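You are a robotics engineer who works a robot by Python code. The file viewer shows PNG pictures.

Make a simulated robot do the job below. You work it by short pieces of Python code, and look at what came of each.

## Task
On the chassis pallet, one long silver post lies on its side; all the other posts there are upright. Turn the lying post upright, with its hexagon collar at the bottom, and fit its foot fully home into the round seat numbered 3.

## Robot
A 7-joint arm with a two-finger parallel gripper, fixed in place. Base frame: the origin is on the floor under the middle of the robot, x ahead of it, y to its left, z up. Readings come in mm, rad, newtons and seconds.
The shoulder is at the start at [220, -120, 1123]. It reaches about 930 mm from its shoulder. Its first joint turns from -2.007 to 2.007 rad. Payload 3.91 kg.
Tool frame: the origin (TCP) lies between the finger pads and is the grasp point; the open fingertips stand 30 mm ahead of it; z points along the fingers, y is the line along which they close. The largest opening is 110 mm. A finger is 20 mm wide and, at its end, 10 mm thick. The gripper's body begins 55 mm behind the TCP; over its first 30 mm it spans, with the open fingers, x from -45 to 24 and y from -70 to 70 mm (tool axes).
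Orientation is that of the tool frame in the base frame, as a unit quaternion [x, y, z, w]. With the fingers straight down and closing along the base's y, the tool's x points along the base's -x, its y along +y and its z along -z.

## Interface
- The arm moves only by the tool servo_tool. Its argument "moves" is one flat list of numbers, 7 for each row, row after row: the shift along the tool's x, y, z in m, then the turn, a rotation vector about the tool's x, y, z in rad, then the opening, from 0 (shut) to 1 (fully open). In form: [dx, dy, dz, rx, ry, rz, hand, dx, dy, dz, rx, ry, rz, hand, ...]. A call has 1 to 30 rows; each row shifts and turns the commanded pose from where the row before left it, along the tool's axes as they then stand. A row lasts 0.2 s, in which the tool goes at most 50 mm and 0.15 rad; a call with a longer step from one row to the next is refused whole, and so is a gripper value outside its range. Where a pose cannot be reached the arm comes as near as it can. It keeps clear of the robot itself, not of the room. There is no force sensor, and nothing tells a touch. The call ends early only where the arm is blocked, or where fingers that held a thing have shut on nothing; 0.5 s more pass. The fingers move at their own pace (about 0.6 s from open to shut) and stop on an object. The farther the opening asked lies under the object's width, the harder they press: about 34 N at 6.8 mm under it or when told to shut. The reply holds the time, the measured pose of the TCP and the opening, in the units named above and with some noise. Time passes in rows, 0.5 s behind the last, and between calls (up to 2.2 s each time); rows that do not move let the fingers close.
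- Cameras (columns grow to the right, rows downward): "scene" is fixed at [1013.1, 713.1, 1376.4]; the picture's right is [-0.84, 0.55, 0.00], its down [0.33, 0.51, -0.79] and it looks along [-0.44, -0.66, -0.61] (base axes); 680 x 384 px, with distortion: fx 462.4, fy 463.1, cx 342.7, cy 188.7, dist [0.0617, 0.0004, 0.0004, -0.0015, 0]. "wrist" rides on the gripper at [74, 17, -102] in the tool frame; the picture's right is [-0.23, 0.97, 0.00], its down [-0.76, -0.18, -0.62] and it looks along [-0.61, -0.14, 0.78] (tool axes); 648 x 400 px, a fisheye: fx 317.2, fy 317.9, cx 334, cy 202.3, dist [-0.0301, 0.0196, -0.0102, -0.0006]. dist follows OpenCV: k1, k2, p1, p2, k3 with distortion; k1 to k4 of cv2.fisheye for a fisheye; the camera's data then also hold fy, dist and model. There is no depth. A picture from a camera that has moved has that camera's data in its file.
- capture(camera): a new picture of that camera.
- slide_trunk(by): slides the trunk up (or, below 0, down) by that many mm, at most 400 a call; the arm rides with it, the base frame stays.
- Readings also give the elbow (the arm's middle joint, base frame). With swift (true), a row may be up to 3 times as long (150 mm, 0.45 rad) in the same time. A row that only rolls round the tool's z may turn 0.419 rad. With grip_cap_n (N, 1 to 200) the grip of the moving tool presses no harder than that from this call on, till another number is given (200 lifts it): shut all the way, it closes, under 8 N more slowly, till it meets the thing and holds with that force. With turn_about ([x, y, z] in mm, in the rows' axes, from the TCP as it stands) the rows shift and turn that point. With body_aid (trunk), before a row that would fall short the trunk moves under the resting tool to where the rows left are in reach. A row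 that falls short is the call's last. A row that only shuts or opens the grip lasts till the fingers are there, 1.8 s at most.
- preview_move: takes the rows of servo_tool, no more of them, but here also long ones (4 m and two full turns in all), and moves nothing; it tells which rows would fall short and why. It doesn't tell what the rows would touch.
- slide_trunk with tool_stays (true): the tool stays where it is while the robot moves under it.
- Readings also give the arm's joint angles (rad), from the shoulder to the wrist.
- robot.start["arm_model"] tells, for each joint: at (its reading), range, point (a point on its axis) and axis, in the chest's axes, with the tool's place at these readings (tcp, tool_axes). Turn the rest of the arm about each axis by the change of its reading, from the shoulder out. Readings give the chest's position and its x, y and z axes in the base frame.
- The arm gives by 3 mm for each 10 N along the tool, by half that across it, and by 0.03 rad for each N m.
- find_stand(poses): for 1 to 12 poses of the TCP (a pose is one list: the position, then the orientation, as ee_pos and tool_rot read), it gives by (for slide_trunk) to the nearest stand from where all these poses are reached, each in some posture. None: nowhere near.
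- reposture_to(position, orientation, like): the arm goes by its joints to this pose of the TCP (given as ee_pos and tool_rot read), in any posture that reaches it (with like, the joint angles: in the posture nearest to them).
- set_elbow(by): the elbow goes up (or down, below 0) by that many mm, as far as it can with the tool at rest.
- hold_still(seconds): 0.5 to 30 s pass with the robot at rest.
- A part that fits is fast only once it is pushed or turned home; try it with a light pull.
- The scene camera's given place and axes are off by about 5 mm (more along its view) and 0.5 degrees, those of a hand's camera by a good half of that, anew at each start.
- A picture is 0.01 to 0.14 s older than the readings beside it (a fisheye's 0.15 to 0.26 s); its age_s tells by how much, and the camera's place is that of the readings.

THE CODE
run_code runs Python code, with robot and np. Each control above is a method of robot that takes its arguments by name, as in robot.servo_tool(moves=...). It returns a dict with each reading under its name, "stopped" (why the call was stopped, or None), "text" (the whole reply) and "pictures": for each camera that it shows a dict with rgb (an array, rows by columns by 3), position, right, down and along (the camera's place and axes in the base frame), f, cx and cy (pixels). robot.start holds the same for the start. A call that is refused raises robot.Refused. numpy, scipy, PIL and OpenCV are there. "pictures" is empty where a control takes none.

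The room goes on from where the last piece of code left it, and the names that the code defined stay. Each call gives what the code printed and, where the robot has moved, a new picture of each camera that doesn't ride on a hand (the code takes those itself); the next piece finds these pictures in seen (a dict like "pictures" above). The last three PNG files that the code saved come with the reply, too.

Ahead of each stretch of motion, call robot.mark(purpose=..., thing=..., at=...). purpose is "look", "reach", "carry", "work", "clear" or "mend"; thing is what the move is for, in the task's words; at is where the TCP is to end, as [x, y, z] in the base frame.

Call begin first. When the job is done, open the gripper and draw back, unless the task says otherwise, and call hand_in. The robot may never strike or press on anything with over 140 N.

Request:
begin()

```text
The code runs in /workdir/runs/start0.
t: 0.0
ee_pos: [627.5, -228.9, 1023.3]
tool_rot: [0.0, 1.0, 0.001, 0.0]
gripper_width: 109.8
joint angles: [0.059, 0.382, -0.237, 2.072, 0.136, 0.702, -0.384]
elbow: [398.6, -141.2, 1462.0]
trunk travel left (down, up): [-698.0, 292.0]
chest position: [221.3, 1.1, 1121.2]
chest axes: [[1.0, 0.0004, -0.0009], [-0.0004, 1.0, 0.0006], [0.0009, -0.0006, 1.0]]
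at 0 s; pictures: scene
```

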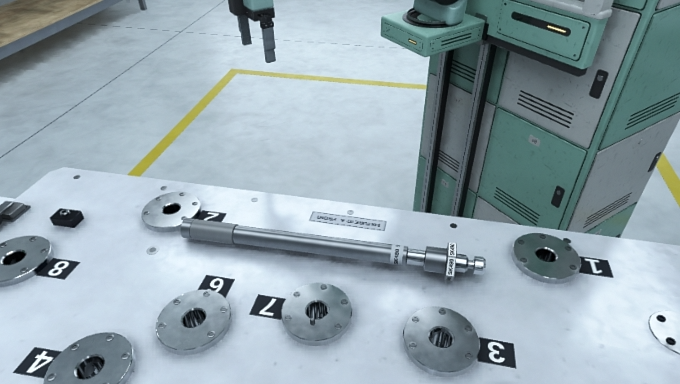

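```python
from PIL import Image
import cv2, json
s=robot.start
for k,v in s.items():
    if k!='pictures': print(k, v)
for k,v in s['pictures'].items():
    print(k,{a:(b if a!='rgb' else b.shape) for a,b in v.items()})
r=robot.capture(camera='wrist')
w0=r['pictures']['wrist']
print({a:(b if a!='rgb' else b.shape) for a,b in w0.items()})
Image.fromarray(w0['rgb']).resize((1296,800),Image.LANCZOS).save('w0.png')
sc=robot.capture(camera='scene')['pictures']['scene']
Image.fromarray(sc['rgb']).resize((1700,960),Image.LANCZOS).save('s0.png')
```

```text
stopped None
text t: 0.0
ee_pos: [627.5, -228.9, 1023.3]
tool_rot: [0.0, 1.0, 0.001, 0.0]
gripper_width: 109.8
joint angles: [0.059, 0.382, -0.237, 2.072, 0.136, 0.702, -0.384]
elbow: [398.6, -141.2, 1462.0]
trunk travel left (down, up): [-698.0, 292.0]
chest position: [221.3, 1.1, 1121.2]
chest axes: [[1.0, 0.0004, -0.0009], [-0.0004, 1.0, 0.0006], [0.0009, -0.0006, 1.0]]
t 0.0
ee_pos [627.5, -228.9, 1023.3]
tool_rot [0.0, 1.0, 0.001, 0.0]
gripper_width 109.8
joint angles [0.059, 0.382, -0.237, 2.072, 0.136, 0.702, -0.384]
elbow [398.6, -141.2, 1462.0]
trunk travel left (down, up) [-698.0, 292.0]
chest position [221.3, 1.1, 1121.2]
chest axes [[1.0, 0.0004, -0.0009], [-0.0004, 1.0, 0.0006], [0.0009, -0.0006, 1.0]]
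arm_model {'at': [0.05864, 0.38153, -0.23754, 2.0724, 0.13614, 0.70215, -0.38415], 'range': [[-1.95477, 1.95477], [-0.31416, 2.70526], [-2.56563, 2.56563], [0.03491, 2.56563], [-2.86234, 2.86234], [-2.00713, 2.00713], [-3.00197, 3.00197]], 'point': [[-0.9, -119.4, -99.5], [-1.0, -119.3, 0.5], [41.4, -121.7, 106.8], [174.2, -138.4, 341.1], [267.7, -170.6, 282.8], [405.7, -226.3, 107.3], [405.7, -226.4, 37.3]], 'axis': [[0.0009, -0.0006, -1.0], [0.0586, 0.9983, -0.0006], [0.3709, -0.0213, 0.9284], [0.275, 0.9574, -0.0879], [0.5995, -0.2423, -0.7629], [0.3745, 0.9272, -0.0002], [0.0008, -0.0006, -1.0]], 'slides': [False, False, False, False, False, False, False], 'tcp': [405.8, -226.4, -97.7], 'tool_axes': [[-1.0, -0.0003, -0.0008], [-0.0003, 1.0, -0.0006], [0.0008, -0.0006, -1.0]]}
scene {'position': array([1013.1,  713.1, 1376.4]), 'right': array([-0.8352,  0.5499,  0.    ]), 'down': array([ 0.3349,  0.5086, -0.7932]), 'along': array([-0.4362, -0.6625, -0.6089]), 'f': 462.4, 'cx': 342.7, 'cy': 188.7, 'fy': 463.1, 'dist': array([ 0.0617,  0.0004,  0.0004, -0.0015,  0.    ]), 'model': 'radial', 'age_s': 0.118, 'rgb': (384, 680, 3)}
wrist {'position': array([ 554.2, -210.2, 1126.1]), 'right': array([ 2.262e-01,  9.741e-01, -9.000e-04]), 'down': array([ 0.7631, -0.1767,  0.6216]), 'along': array([ 0.6054, -0.1413, -0.7833]), 'f': 317.2, 'cx': 334.0, 'cy': 202.3, 'fy': 317.9, 'dist': array([-0.0301,  0.0196, -0.0102, -0.0006]), 'model': 'fisheye', 'age_s': 0.193, 'rgb': (400, 648, 3)}
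{'position': array([ 554.2, -210.2, 1126.1]), 'right': array([ 2.262e-01,  9.741e-01, -9.000e-04]), 'down': array([ 0.7631, -0.1767,  0.6216]), 'along': array([ 0.6054, -0.1413, -0.7833]), 'f': 317.2, 'cx': 334.0, 'cy': 202.3, 'fy': 317.9, 'dist': array([-0.0301,  0.0196, -0.0102, -0.0006]), 'model': 'fisheye', 'age_s': 0.193, 'rgb': (400, 648, 3)}
at 0 s; pictures: w0.png, s0.png
```

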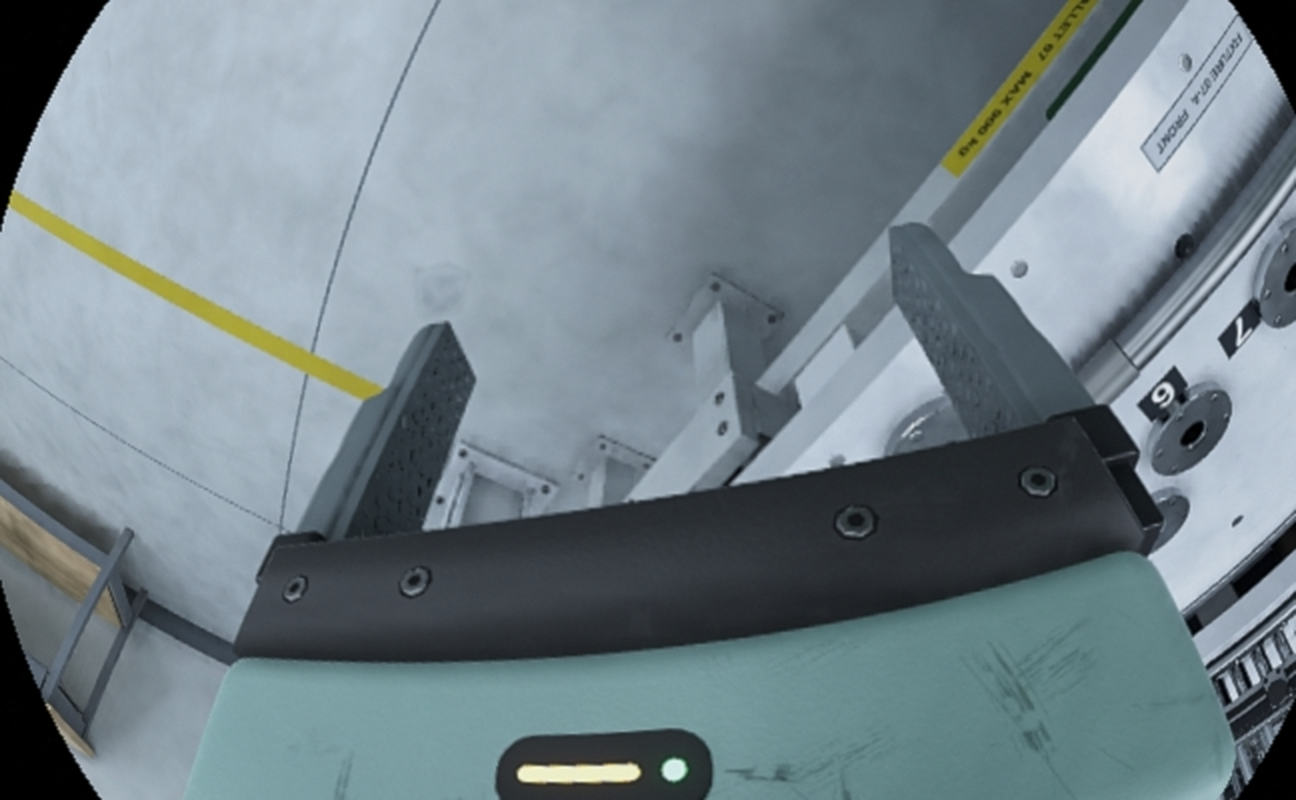

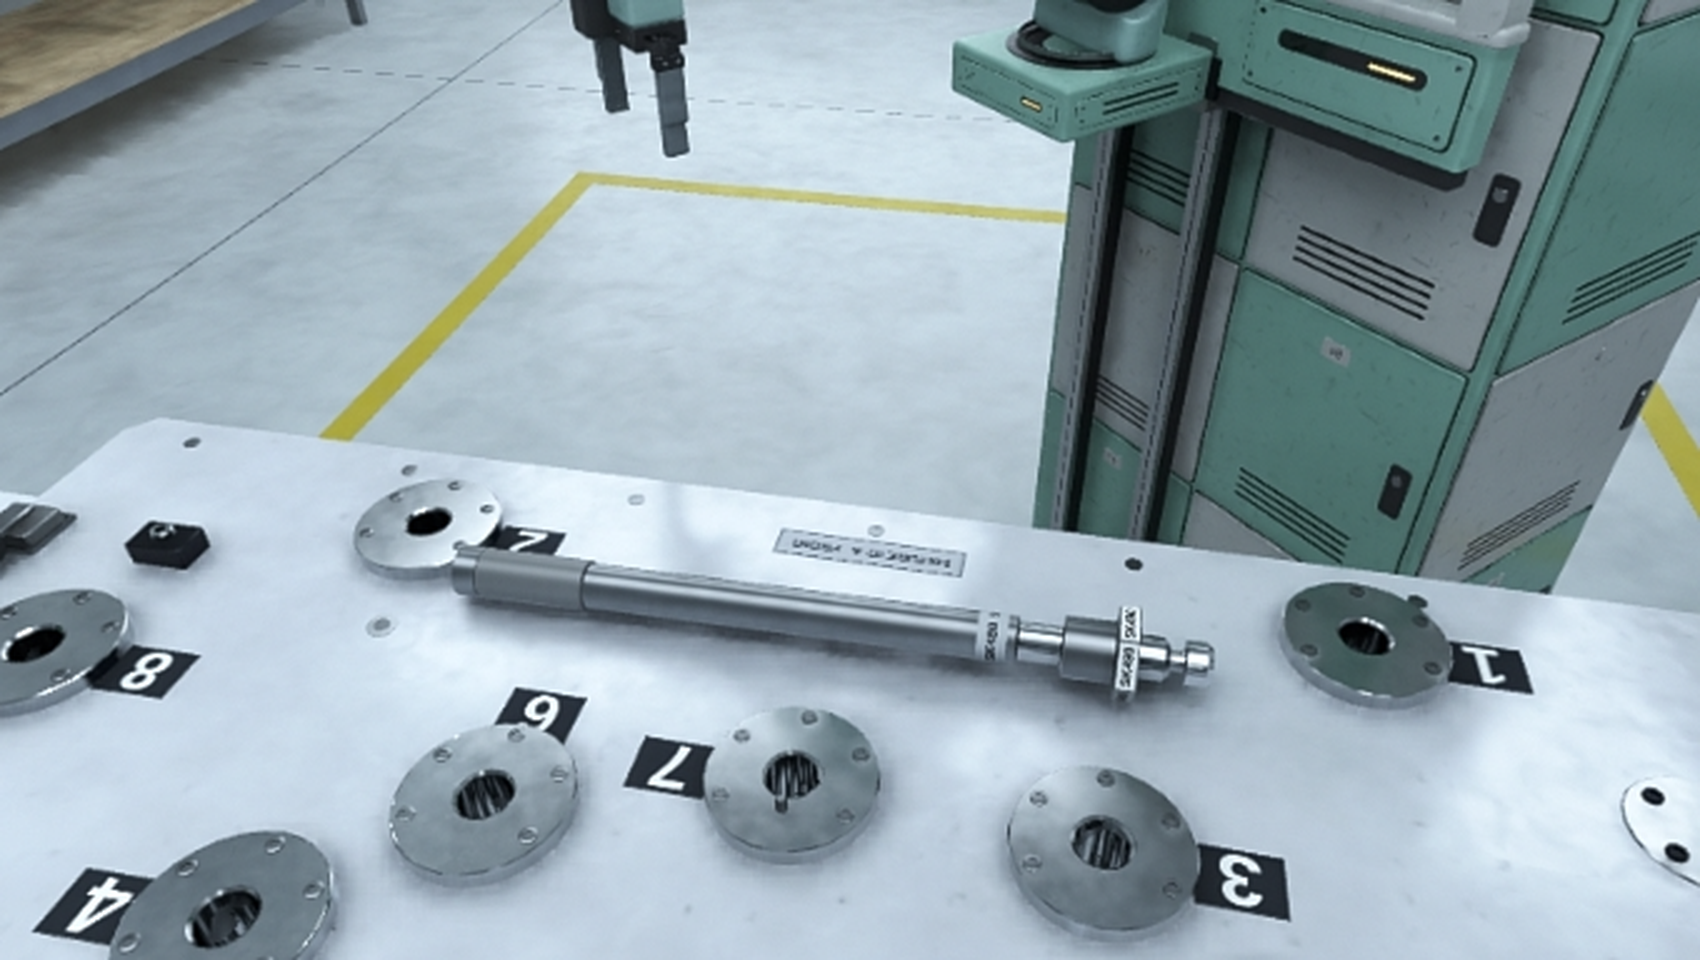

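```python
from scipy.spatial.transform import Rotation as Rot
from scipy.optimize import least_squares
np.set_printoptions(precision=3,suppress=True,linewidth=150)
def Kof(c): return np.array([[c['f'],0,c['cx']],[0,c['fy'],c['cy']],[0,0,1.]])
def Rof(c):
    M=np.array([c['right'],c['down'],c['along']]).T
    u,_,vt=np.linalg.svd(M); return u@vt
def ray(c,uv):
    p=np.array(uv,float).reshape(-1,1,2)
    if c['model']=='fisheye': n=cv2.fisheye.undistortPoints(p,Kof(c),np.array(c['dist'],float))
    else: n=cv2.undistortPoints(p,Kof(c),np.array(c['dist'],float))
    n=n.reshape(-1,2); d=np.c_[n,np.ones(len(n))]@Rof(c).T
    d/=np.linalg.norm(d,axis=1)[:,None]
    return d if np.ndim(uv)>1 else d[0]
def proj(c,P):
    Q=(np.array(P,float).reshape(-1,3)-c['position'])@Rof(c)
    if c['model']=='fisheye':
        r=np.hypot(Q[:,0],Q[:,1]); th=np.arctan2(r,Q[:,2]); k=c['dist']
        td=th*(1+k[0]*th**2+k[1]*th**4+k[2]*th**6+k[3]*th**8)
        o=np.c_[c['f']*td*Q[:,0]/np.maximum(r,1e-9)+c['cx'],c['fy']*td*Q[:,1]/np.maximum(r,1e-9)+c['cy']]
    else:
        o=cv2.projectPoints(Q,np.zeros(3),np.zeros(3),Kof(c),np.array(c['dist'],float))[0].reshape(-1,2)
    return o if np.ndim(P)>1 else o[0]
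def onz(c,uv,z):
    d=ray(c,uv)
    if d.ndim==1: return c['position']+d*(z-c['position'][2])/d[2]
    return c['position']+d*((z-c['position'][2])/d[:,2])[:,None]
def tri(obs):
    A=np.zeros((3,3));b=np.zeros(3)
    for c,uv in obs:
        d=ray(c,uv);M=np.eye(3)-np.outer(d,d);A+=M;b+=M@c['position']
    P=np.linalg.solve(A,b)
    return P,[float(np.linalg.norm(np.cross(P-c['position'],ray(c,uv)))) for c,uv in obs]
def avg(cam,n=8):
    L=[robot.capture(camera=cam)['pictures'][cam] for i in range(n)]
    c=dict(L[-1]); c['rgb']=np.mean([l['rgb'].astype(float) for l in L],0)
    for k in ['position','right','down','along']: c[k]=np.mean([l[k] for l in L],0)
    return c
def crop(c,x0,y0,x1,y1,sc,name,pts=None,grid=True,gain=1.0,lines=None):
    im=np.clip(c['rgb'][y0:y1,x0:x1]*gain,0,255).astype(np.float32)
    im=cv2.resize(im,None,fx=sc,fy=sc,interpolation=cv2.INTER_CUBIC)
    im=np.ascontiguousarray(np.clip(im,0,255).astype(np.uint8))
    T=lambda p:(int(round((p[0]-x0+.5)*sc-.5)),int(round((p[1]-y0+.5)*sc-.5)))
    if grid:
        st=10 if sc>=5 else (20 if sc>=3 else 50)
        for x in range((x0//st+1)*st,x1,st):
            X=T((x,0))[0]; cv2.line(im,(X,0),(X,8),(255,255,0),1); cv2.putText(im,str(x),(X-14,22),0,.42,(255,60,0),1)
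        for y in range((y0//st+1)*st,y1,st):
            Y=T((0,y))[1]; cv2.line(im,(0,Y),(8,Y),(255,255,0),1); cv2.putText(im,str(y),(10,Y+4),0,.42,(255,60,0),1)
    if pts is not None:
        for p in pts: cv2.circle(im,T(p),1,(255,0,0),-1)
    if lines is not None:
        for l in lines:
            cv2.polylines(im,[np.array([T(p) for p in l],np.int32)],False,(255,0,0),1,cv2.LINE_AA)
    Image.fromarray(im).save(name)
S0=avg('scene'); W0=avg('wrist')
crop(S0,380,225,510,300,11,'a.png')
crop(S0,130,180,360,360,6,'b.png')
crop(W0,460,0,648,290,5,'c.png')
print(robot.capture(camera='scene')['text'])
```

```text
taken
at 0 s; pictures: a.png, b.png, c.png
```

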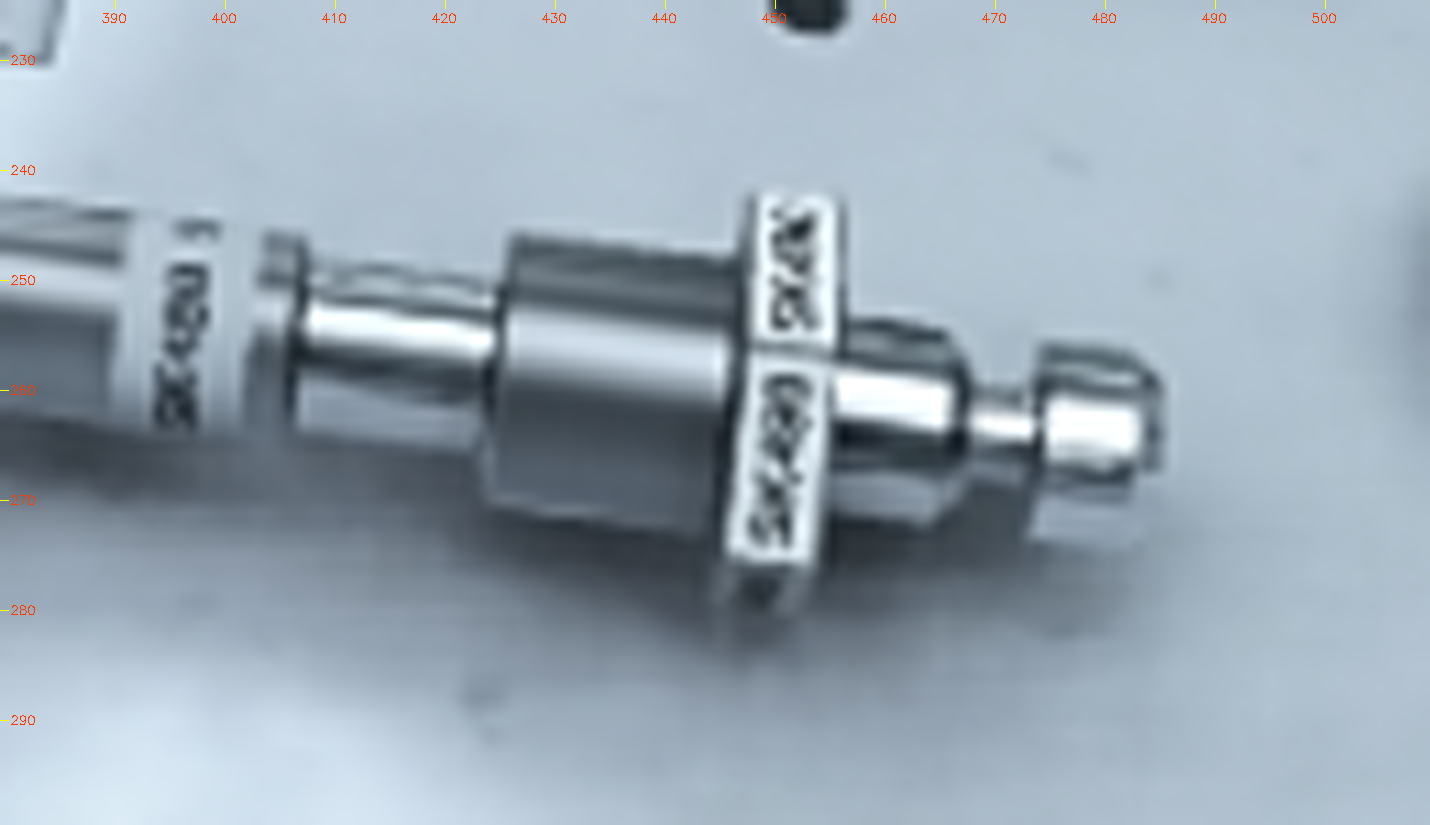

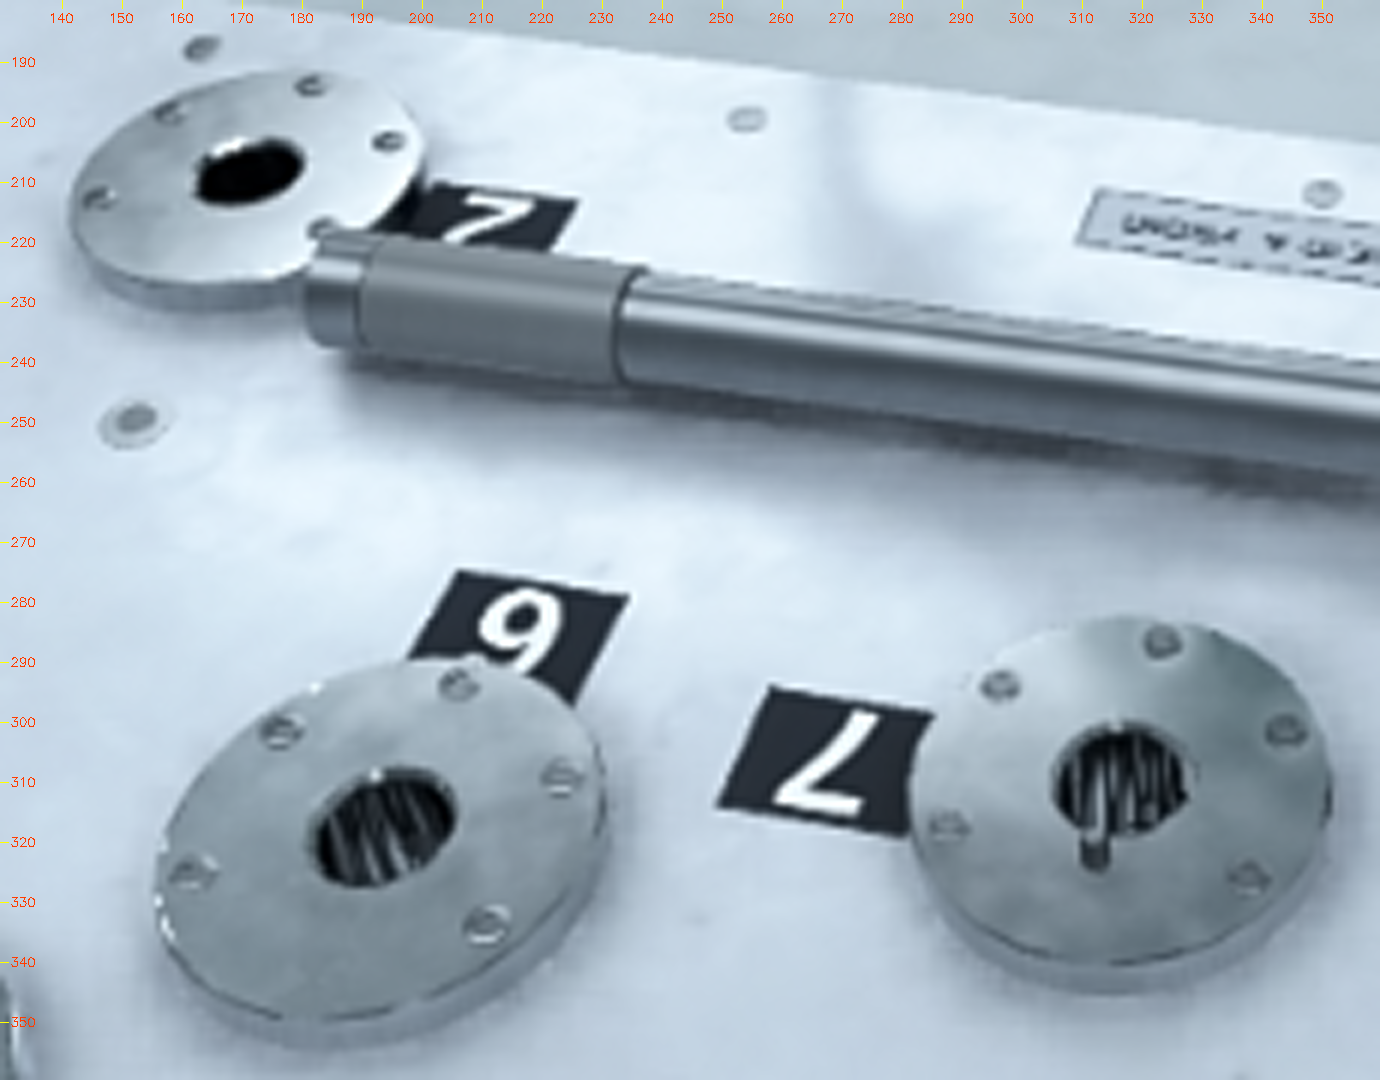

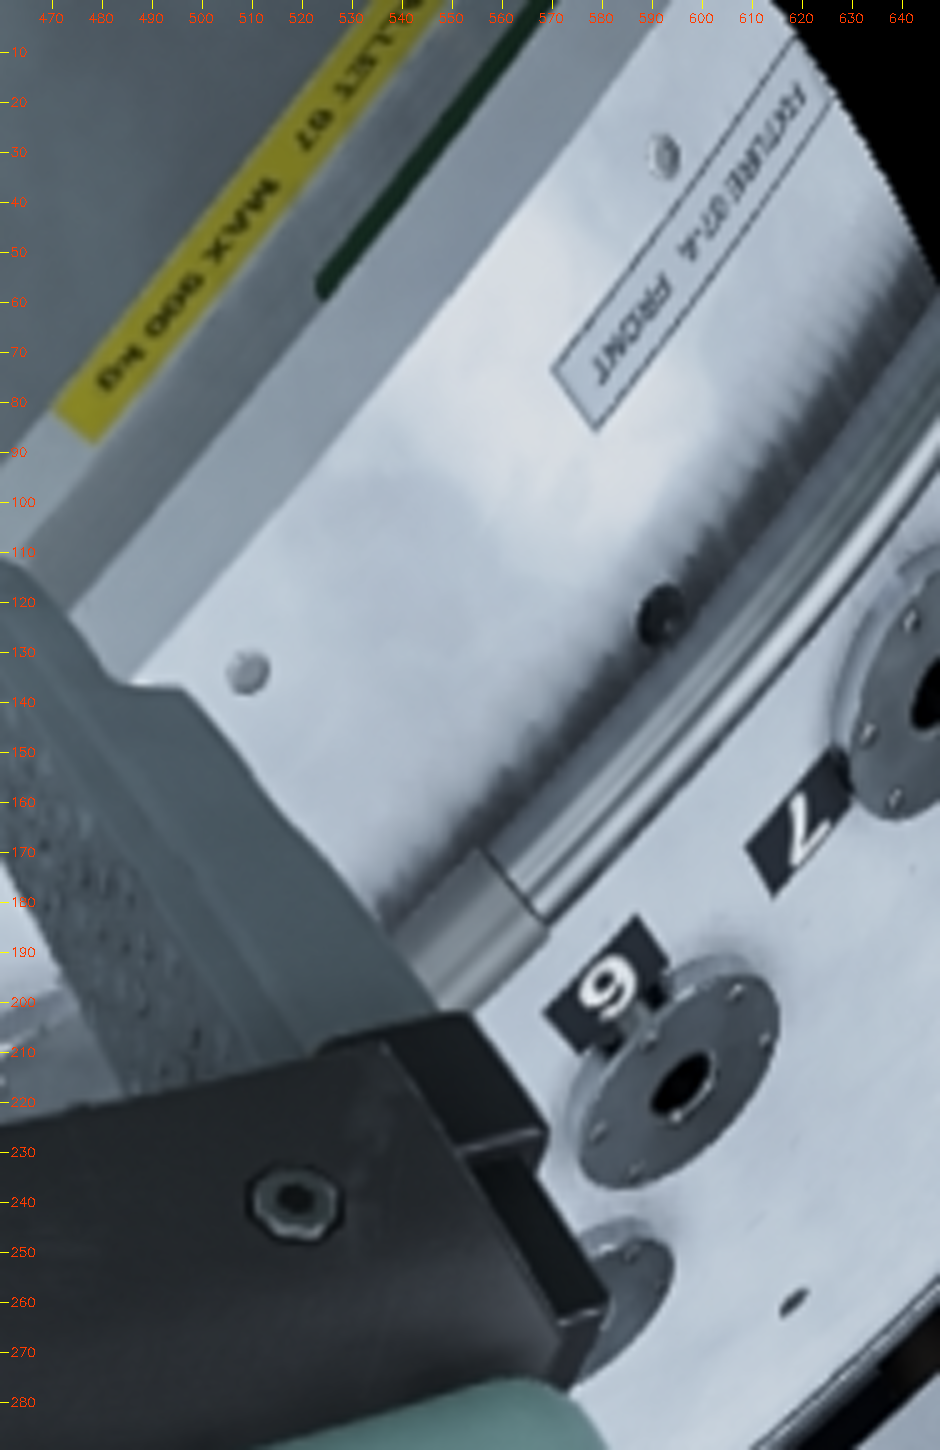

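```python
def B(X,Y): return (130+(X+.5)/6-.5,180+(Y+.5)/6-.5)
def C(X,Y): return (460+(X+.5)/5-.5,(Y+.5)/5-.5)
pairs={'screwA':(B(747,119),C(247,672)),'screwB':(B(1322,193),C(664,157)),
'lab1':(B(1099,189),C(552,371)),'lab2':(B(1076,243),C(596,431)),
'6a':(B(457,570),C(543,1012)),'6b':(B(630,595),C(636,914)),
'7a':(B(771,686),C(744,846)),'7b':(B(715,806),C(774,897)),
'seat6':(B(385,827),C(681,1086))}
for k,(a,b) in pairs.items():
    print(k,*tri([(S0,a),(W0,b)]))
crop(S0,390,295,530,384,10,'a.png')
crop(S0,210,0,300,80,12,'b.png',pts=proj(S0,np.array([[627.5+dx,-228.9+dy,993.3] for dx in(-10,10) for dy in (-65,-55,55,65)])))
```

```text
screwA [759.066 -14.276 775.781] [4.690741913891514, 4.690741913891493]
screwB [616.264 130.009 775.676] [3.7853919237857334, 3.785391923785649]
lab1 [678.059  86.825 776.32 ] [4.6240245899240024, 4.624024589923653]
lab2 [697.242 106.119 776.099] [3.903199433915049, 3.903199433915092]
6a [912.769 129.777 776.607] [3.479541871421501, 3.479541871421674]
6b [876.372 165.509 776.404] [3.981956100814793, 3.9819561008150286]
7a [857.002 217.728 776.243] [3.5132533495418055, 3.5132533495420066]
7b [885.29  246.295 776.337] [2.7757604594133958, 2.7757604594134584]
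seat6 [959.978 212.965 787.384] [3.81211391264961, 3.8121139126496693]
at 0 s; pictures: a.png, b.png
```

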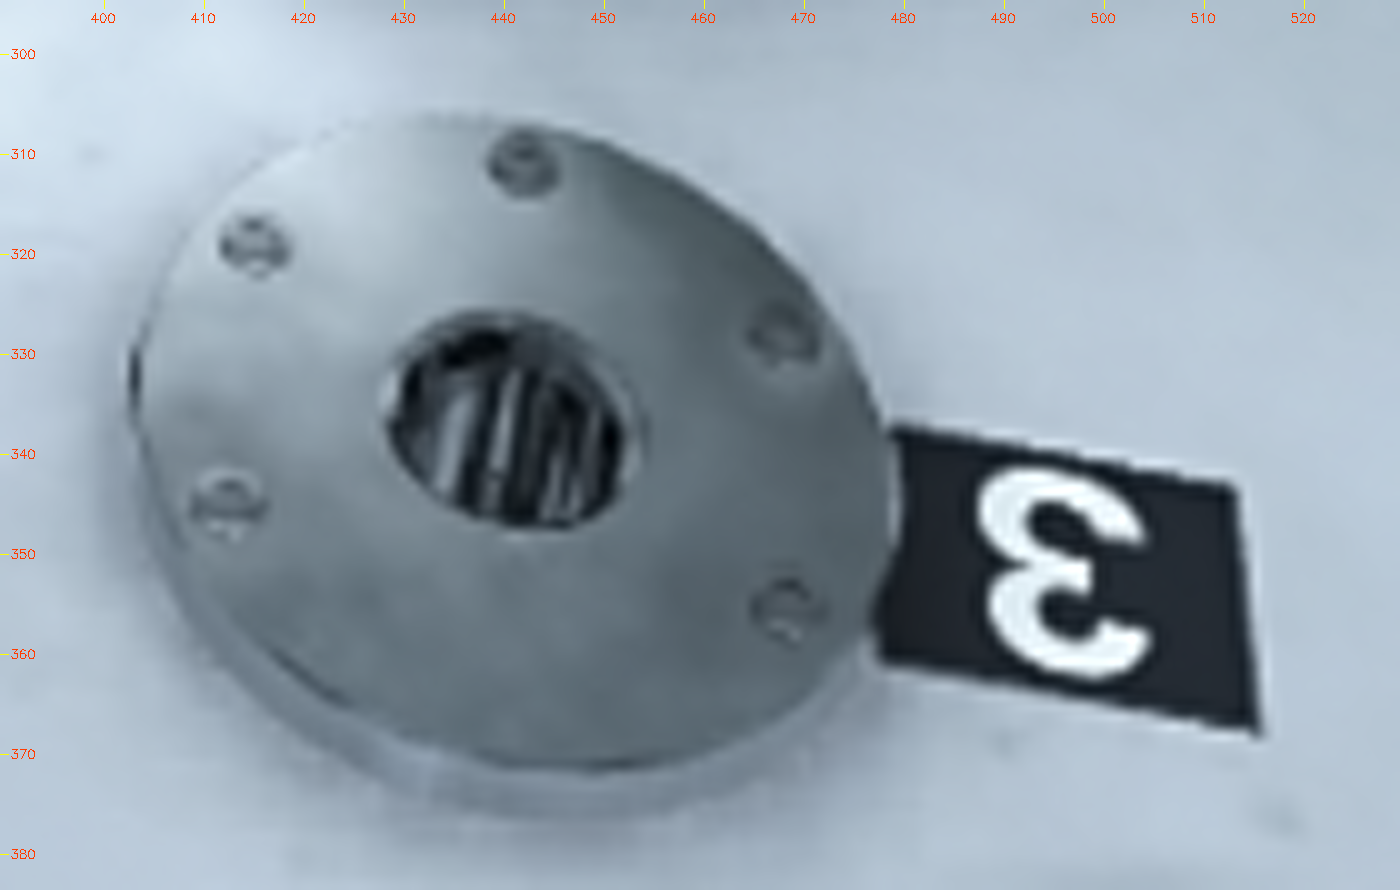

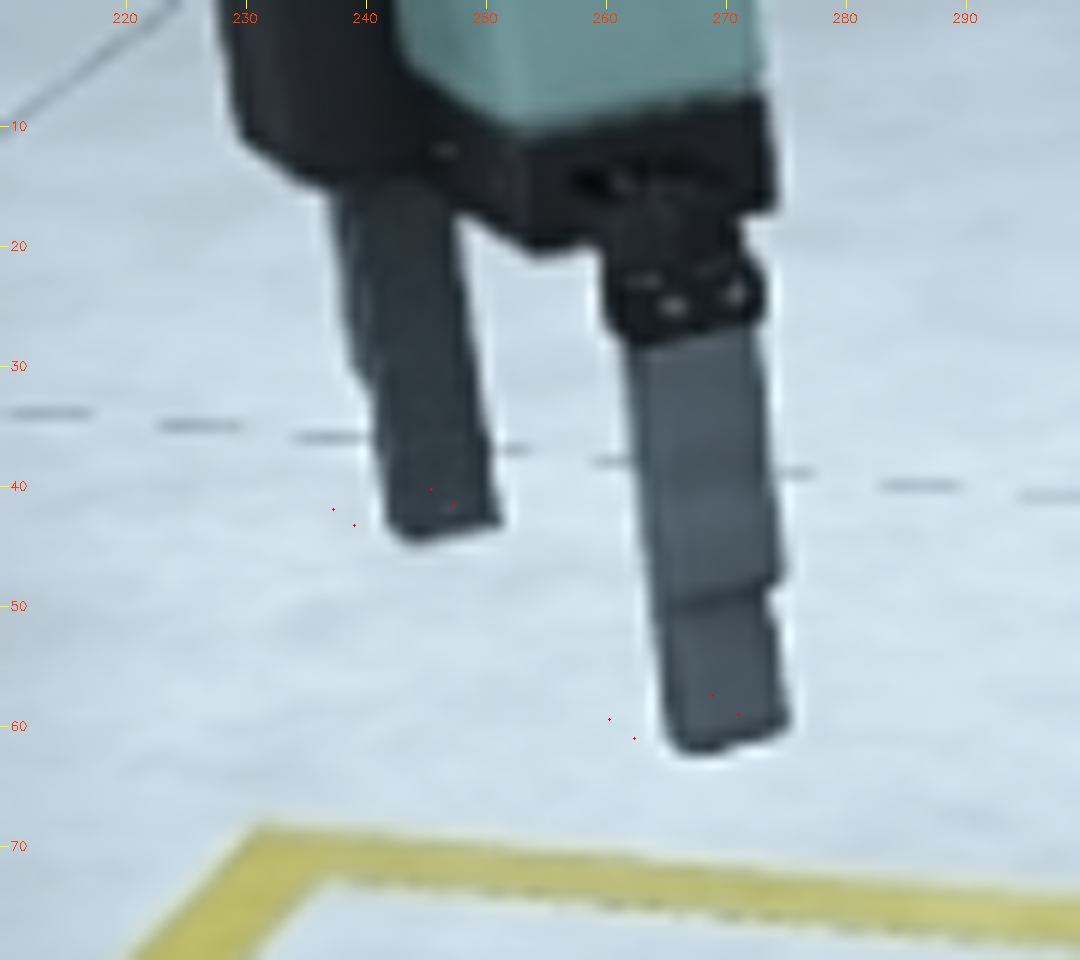

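```python
def adj(c,p):
    c=dict(c); R=Rof(c)@Rot.from_rotvec(p[:3]).as_matrix()
    c['position']=c['position']+Rof(c)@p[3:6]
    c['right'],c['down'],c['along']=R.T; return c
tips=np.array([[627.5+dx,-228.9+dy,993.3] for dx in(-10,10) for dy in (-55,65)])
tipobs=proj(S0,tips)+[4.3,1.3]
def res(p):
    Sx=adj(S0,p[:6]);Wx=adj(W0,p[6:12]);r=[]
    for k,(a,b) in pairs.items():
        P,_=tri([(Sx,a),(Wx,b)]); r+=list((proj(Sx,P)-a)/.5)+list((proj(Wx,P)-b)/.5)
        if k!='seat6': r.append((P[2]-p[12])/.7)
    r+=list(((proj(Sx,tips)-tipobs)/.7).ravel())
    r+=list(p[:3]/.006)+list(p[3:6]/[3,3,6])+list(p[6:9]/.0035)+list(p[9:12]/2)
    return r
o=least_squares(res,np.r_[np.zeros(12),776],x_scale=[.01]*3+[5]*3+[.01]*3+[5]*4); print(o.x,o.cost)
pS=o.x[:6];Z0=o.x[12]
S=adj(S0,pS);W=adj(W0,o.x[6:12])
for k,(a,b) in pairs.items(): print(k,*tri([(S,a),(W,b)]))
print('seat3',onz(S,(440.6,336.6),Z0+11))
print('hole',np.linalg.norm(np.subtract(*onz(S,[(428.5,335),(452.3,339)],Z0+11))), 'flange',np.linalg.norm(np.subtract(*onz(S,[(402.5,332),(480,343)],Z0+11))))
for n,uv,h in [('top',(183,227.5),16),('sleeve',(235,234),18),('neck0',(406,255),23),('neck1',(425,257.5),24),('col0',(446,260.3),25),('col1',(455,261.5),25),('tip',(484.5,265.5),26)]:
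    print(n,onz(S,uv,Z0+h))
P=onz(S,(330,246),Z0+20);d=(P-S['position'])@S['along'];print(P,d/462.4)
P=onz(S,(450,261),Z0+25);d=(P-S['position'])@S['along'];print(P,d/462.4)
print(tri([(S,(235.5,234)),(W,C(513,886))]))
# top view
xs=np.arange(300,1200,1.);ys=np.arange(-350,750,1.)
G=np.array([[x,y,Z0+5] for x in xs[::-1] for y in ys[::-1]])
uv=proj(S,G).reshape(len(xs),len(ys),2).astype(np.float32)
Image.fromarray(cv2.remap(S['rgb'].astype(np.uint8),uv[...,0],uv[...,1],cv2.INTER_CUBIC)).save('a.png')
```

```text
[  0.002  -0.008   0.     -1.065  -0.284  -0.359  -0.      0.      0.001   0.052  -0.192  -0.37  777.945] 3.133332690514792
screwA [762.627 -16.451 777.468] [0.2029723390443556, 0.20297233904424214]
screwB [619.227 126.118 777.974] [0.054459632682602385, 0.05445963268267401]
lab1 [681.057  83.639 778.409] [0.5183725307707572, 0.5183725307709665]
lab2 [700.183 103.023 778.082] [0.139416731900138, 0.13941673190010132]
6a [916.216 128.324 778.089] [0.3190966559042874, 0.3190966559042603]
6b [879.516 163.724 777.924] [0.23923342660372623, 0.23923342660393365]
7a [859.86  215.657 777.772] [0.0777487527116128, 0.07774875271153808]
7b [888.113 244.373 777.844] [0.6878329349807409, 0.6878329349807334]
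seat6 [963.17  211.677 788.865] [0.3766265790460361, 0.3766265790459792]
seat3 [671.98  444.349 788.945]
hole 34.189318432914014 flange 111.14567088160518
top [913.812   8.081 793.945]
sleeve [841.295  80.08  795.945]
neck0 [617.495 297.167 800.945]
neck1 [594.832 320.153 801.945]
col0 [570.225 345.063 802.945]
col1 [559.488 355.315 802.945]
tip [525.776 389.03  803.945]
[713.883 204.079 797.945] 1.7742030659711125
[565.712 349.911 802.945] 1.694935574135003
(array([840.276,  81.504, 796.399]), [0.535691130323234, 0.5356911303233749])
at 0 s; pictures: a.png
```

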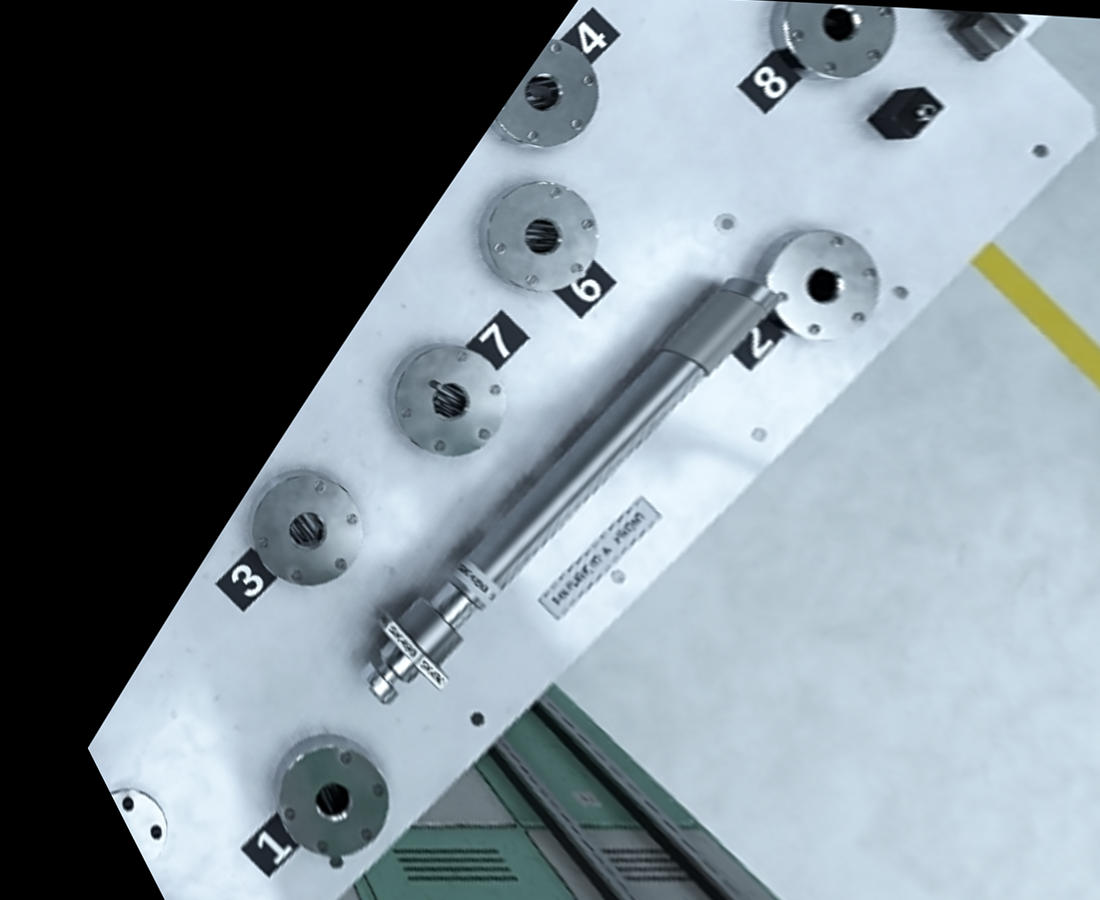

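```python
from scipy.spatial.transform import Slerp
def RfromXZ(x,z):
    z=np.array(z,float);z/=np.linalg.norm(z);x=np.array(x,float);x-=z*(x@z);x/=np.linalg.norm(x)
    return Rot.from_matrix(np.c_[x,np.cross(z,x),z])
def Rdown(deg): a=np.radians(deg); return RfromXZ([np.cos(a),np.sin(a),0],[0,0,-1])
def Rup(deg): a=np.radians(deg); return RfromXZ([0,0,1],[np.cos(a),np.sin(a),0])
cmd=[np.array(s['ee_pos']),Rot.from_quat(s['tool_rot'])]
def rows_of(poses,start=None):
    p,R=start or cmd; rows=[]
    for q,Q,h in poses:
        rows+=list(R.inv().apply(np.array(q)-p)/1000)+list((R.inv()*Q).as_rotvec())+[h]; p,R=np.array(q,float),Q
    return [float(v) for v in rows]
for yaw in (-15,0,15,30):
    r=robot.preview_move(moves=rows_of([([680,80,1010],Rdown(255),.8),([707,211,900],Rdown(315.5),.7),([707,211,811],Rdown(315.5),.7),([707,211,900],Rdown(315.5),.7),([664,444,1070],Rup(yaw),.7),([664,444,985],Rup(yaw),.7)]))
    print(yaw,r)
a=robot.capture(camera='wrist');b=robot.capture(camera='wrist')
print(a.keys(),np.std(a['pictures']['wrist']['rgb'].astype(float)-b['pictures']['wrist']['rgb']))
```

```text
-15 {'stopped': None, 'text': 'every row is in reach', 'every row is in reach': '', 'pictures': {}}
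0 {'stopped': None, 'text': 'every row is in reach', 'every row is in reach': '', 'pictures': {}}
15 {'stopped': None, 'text': 'every row is in reach', 'every row is in reach': '', 'pictures': {}}
30 {'stopped': None, 'text': 'every row is in reach', 'every row is in reach': '', 'pictures': {}}
dict_keys(['stopped', 'text', 'taken', 'pictures']) 1.2001701892788654
at 0 s; pictures: scene
```

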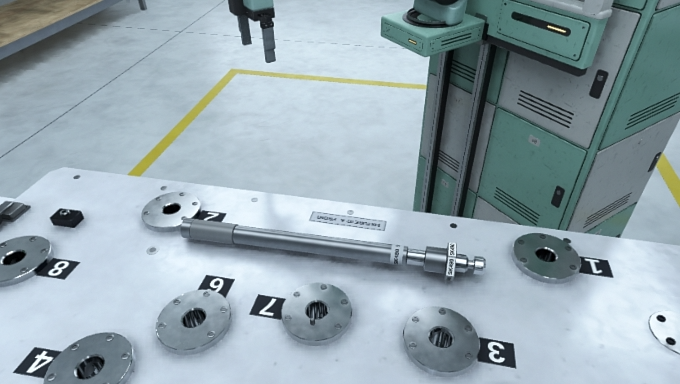

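```python
hand=[1.0]; LOG=[]
def ease(n):
    t=np.arange(1,n+1)/n
    return 0.5*t+0.5*(3*t**2-2*t**3)
def seg(p1,R1,h1=None,step=40,rstep=.12,start=None,n=None):
    p0,R0,h0=start or (cmd[0],cmd[1],hand[0]); p1=np.array(p1,float); h1=h0 if h1 is None else h1
    rv=(R0.inv()*R1).as_rotvec()
    n=n or int(max(1,np.ceil(1.25*np.linalg.norm(p1-p0)/step),np.ceil(1.25*np.linalg.norm(rv)/rstep)))
    return [(p0+(p1-p0)*t,R0*Rot.from_rotvec(rv*t),h0+(h1-h0)*t) for t in ease(n)]
def show(r):
    Rm=Rot.from_quat(r['tool_rot'])
    print('t',r['t'],'stopped',r['stopped'],'pos',r['ee_pos'],'q',r['tool_rot'],'w',r['gripper_width'],'\n  j',r['joint angles'],'chest',r['chest position'],'elbow',r['elbow'])
    print('  meas-cmd',np.array(r['ee_pos'])-cmd[0],'rot(tool)',np.round((cmd[1].inv()*Rm).as_rotvec(),4).tolist())
def go(poses,**kw):
    global last
    r=robot.servo_tool(moves=rows_of(poses),**kw)
    cmd[0],cmd[1],hand[0]=np.array(poses[-1][0],float),poses[-1][1],poses[-1][2]
    last=r;LOG.append((r,cmd[0].copy(),cmd[1]));show(r);return r
robot.mark(purpose='reach',thing='lying silver post',at=[707,211,811])
r1=go(seg([690,110,975],Rdown(275),.8,rstep=.14))
print(r1['text'], list(r1['pictures']))
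W1=avg('wrist');S1=avg('scene')
crop(W1,0,0,648,400,2.5,'a.png');crop(S1,0,0,680,384,2.5,'b.png')
```

```text
t 4.5 stopped None pos [689.2, 112.3, 974.5] q [0.737, -0.676, -0.001, 0.0] w 88.0 
  j [-0.29, 0.672, 0.239, 1.73, -0.211, 0.766, -1.028] chest [221.4, 1.5, 1121.2] elbow [471.6, -37.0, 1401.1]
  meas-cmd [-0.8  2.3 -0.5] rot(tool) [-0.0014, -0.0015, 0.001]
t: 4.5
ee_pos: [689.2, 112.3, 974.5]
tool_rot: [0.737, -0.676, -0.001, 0.0]
gripper_width: 88.0
joint angles: [-0.29, 0.672, 0.239, 1.73, -0.211, 0.766, -1.028]
elbow: [471.6, -37.0, 1401.1]
joints allow a turn about the tool's z of: [5.061, -2.618]
trunk travel left (down, up): [-698.0, 292.0]
chest position: [221.4, 1.5, 1121.2]
chest axes: [[1.0, 0.0, -0.001], [0.0, 1.0, 0.0002], [0.001, -0.0002, 1.0]] []
at 5 s; pictures: scene, a.png, b.png
```

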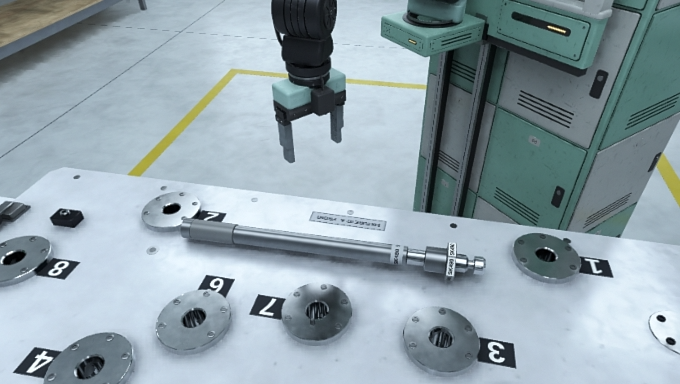

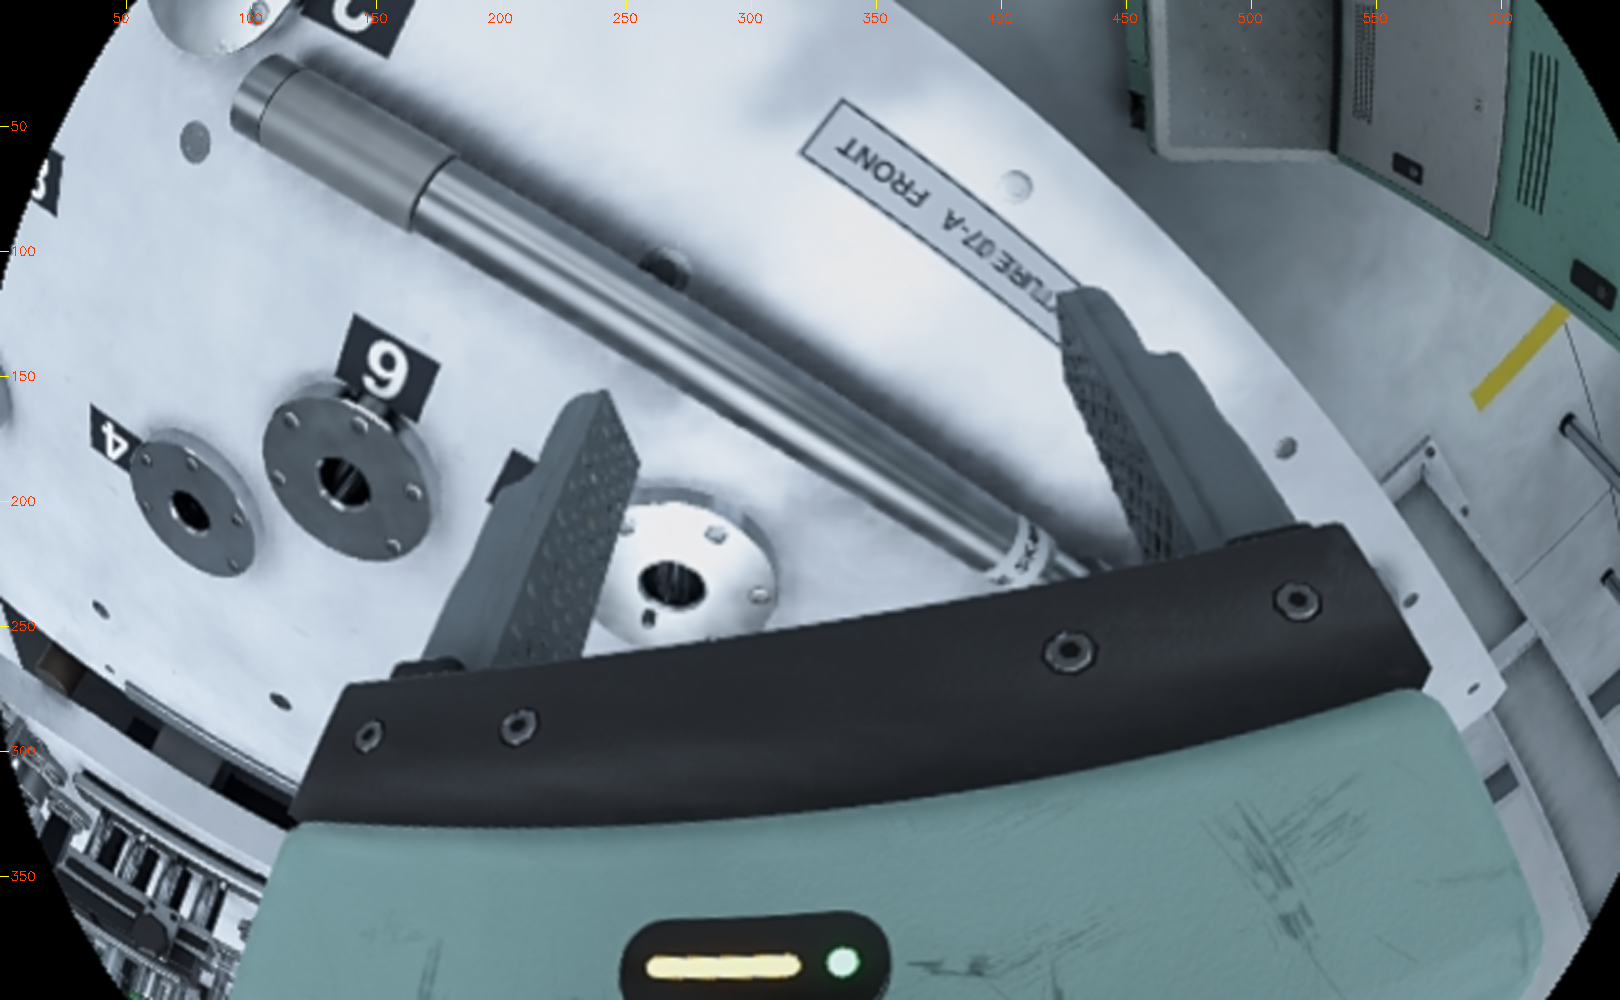

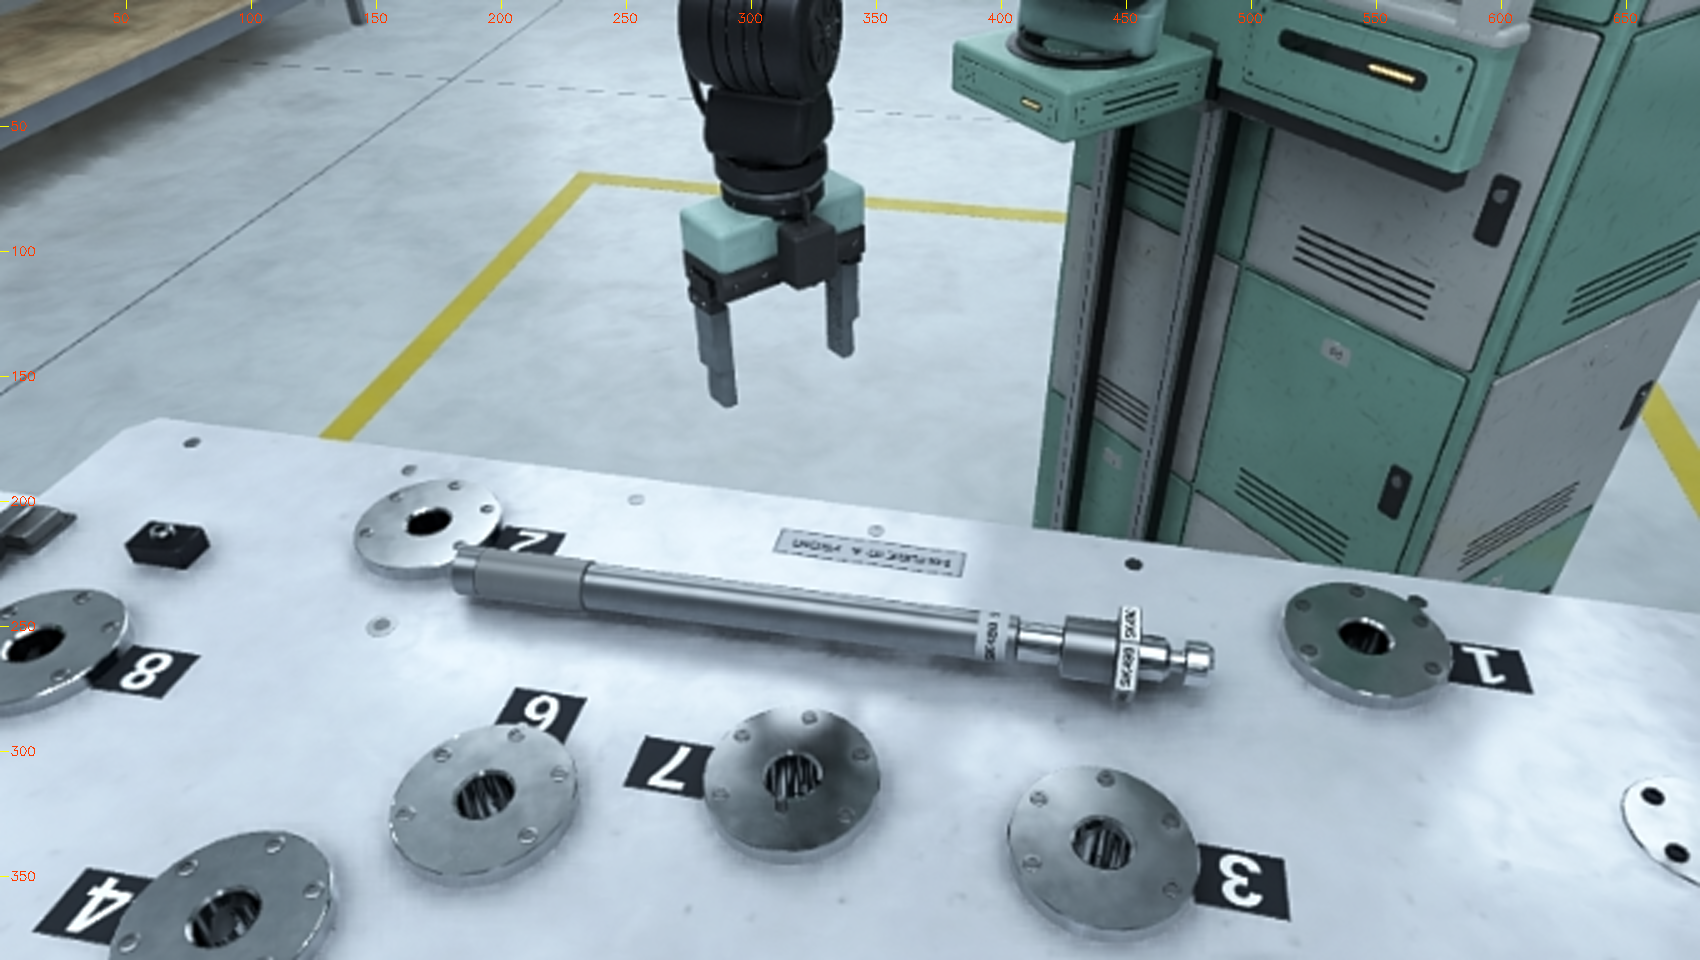

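```python
W1b=avg('wrist');print(W1['position'],W1b['position'],W1['along'],W1b['along'])
W1=W1b;S1=avg('scene')
robot.mark(purpose='reach',thing='lying silver post',at=[707,211,811])
r2=go(seg([707,211,962],Rdown(315.5),.7,rstep=.14))
```

```text
[ 678.8   36.5 1077.1] [ 678.8   36.5 1077.1] [ 0.086  0.618 -0.782] [ 0.086  0.618 -0.782]
t 6.4 stopped None pos [706.2, 213.3, 962.3] q [0.925, -0.38, -0.001, 0.002] w 77.2 
  j [-0.356, 0.859, 0.401, 1.442, -0.384, 0.925, -1.496] chest [221.5, 1.6, 1121.1] elbow [507.7, 2.1, 1344.1]
  meas-cmd [-0.8  2.3  0.3] rot(tool) [-0.0045, -0.0003, 0.0029]
at 6 s; pictures: scene
```

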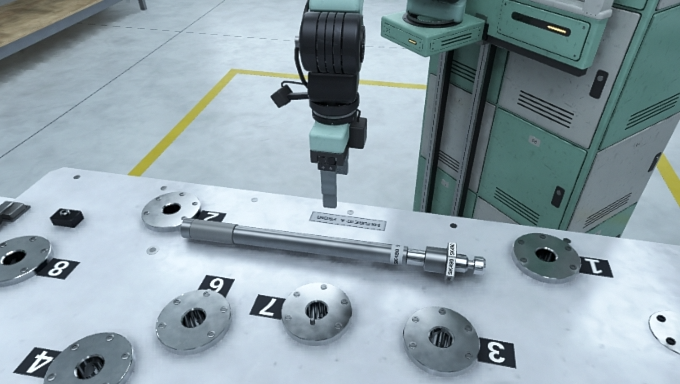

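```python
W2=avg('wrist');S2=avg('scene')
print({a:b for a,b in W2.items() if a!='rgb'})
for i in range(4):
    c=robot.capture(camera='wrist')['pictures']['wrist'];print(c['position'],c['along'],c['right'])
crop(W2,0,0,648,400,2.5,'a.png');crop(S2,0,0,680,384,2.5,'b.png')
```

```text
{'position': array([ 747.5,  148.9, 1065.2]), 'right': array([-0.846, -0.533,  0.005]), 'down': array([-0.415,  0.664,  0.622]), 'along': array([-0.335,  0.524, -0.783]), 'f': 317.2, 'cx': 334.0, 'cy': 202.3, 'fy': 317.9, 'dist': array([-0.03 ,  0.02 , -0.01 , -0.001]), 'model': 'fisheye', 'age_s': 0.179}
[ 747.5  148.9 1065.2] [-0.335  0.524 -0.783] [-0.846 -0.533  0.005]
[ 747.5  148.9 1065.2] [-0.335  0.524 -0.783] [-0.846 -0.533  0.005]
[ 747.5  148.9 1065.2] [-0.335  0.524 -0.783] [-0.846 -0.533  0.005]
[ 747.5  148.9 1065.2] [-0.335  0.524 -0.783] [-0.846 -0.533  0.005]
at 6 s; pictures: a.png, b.png
```

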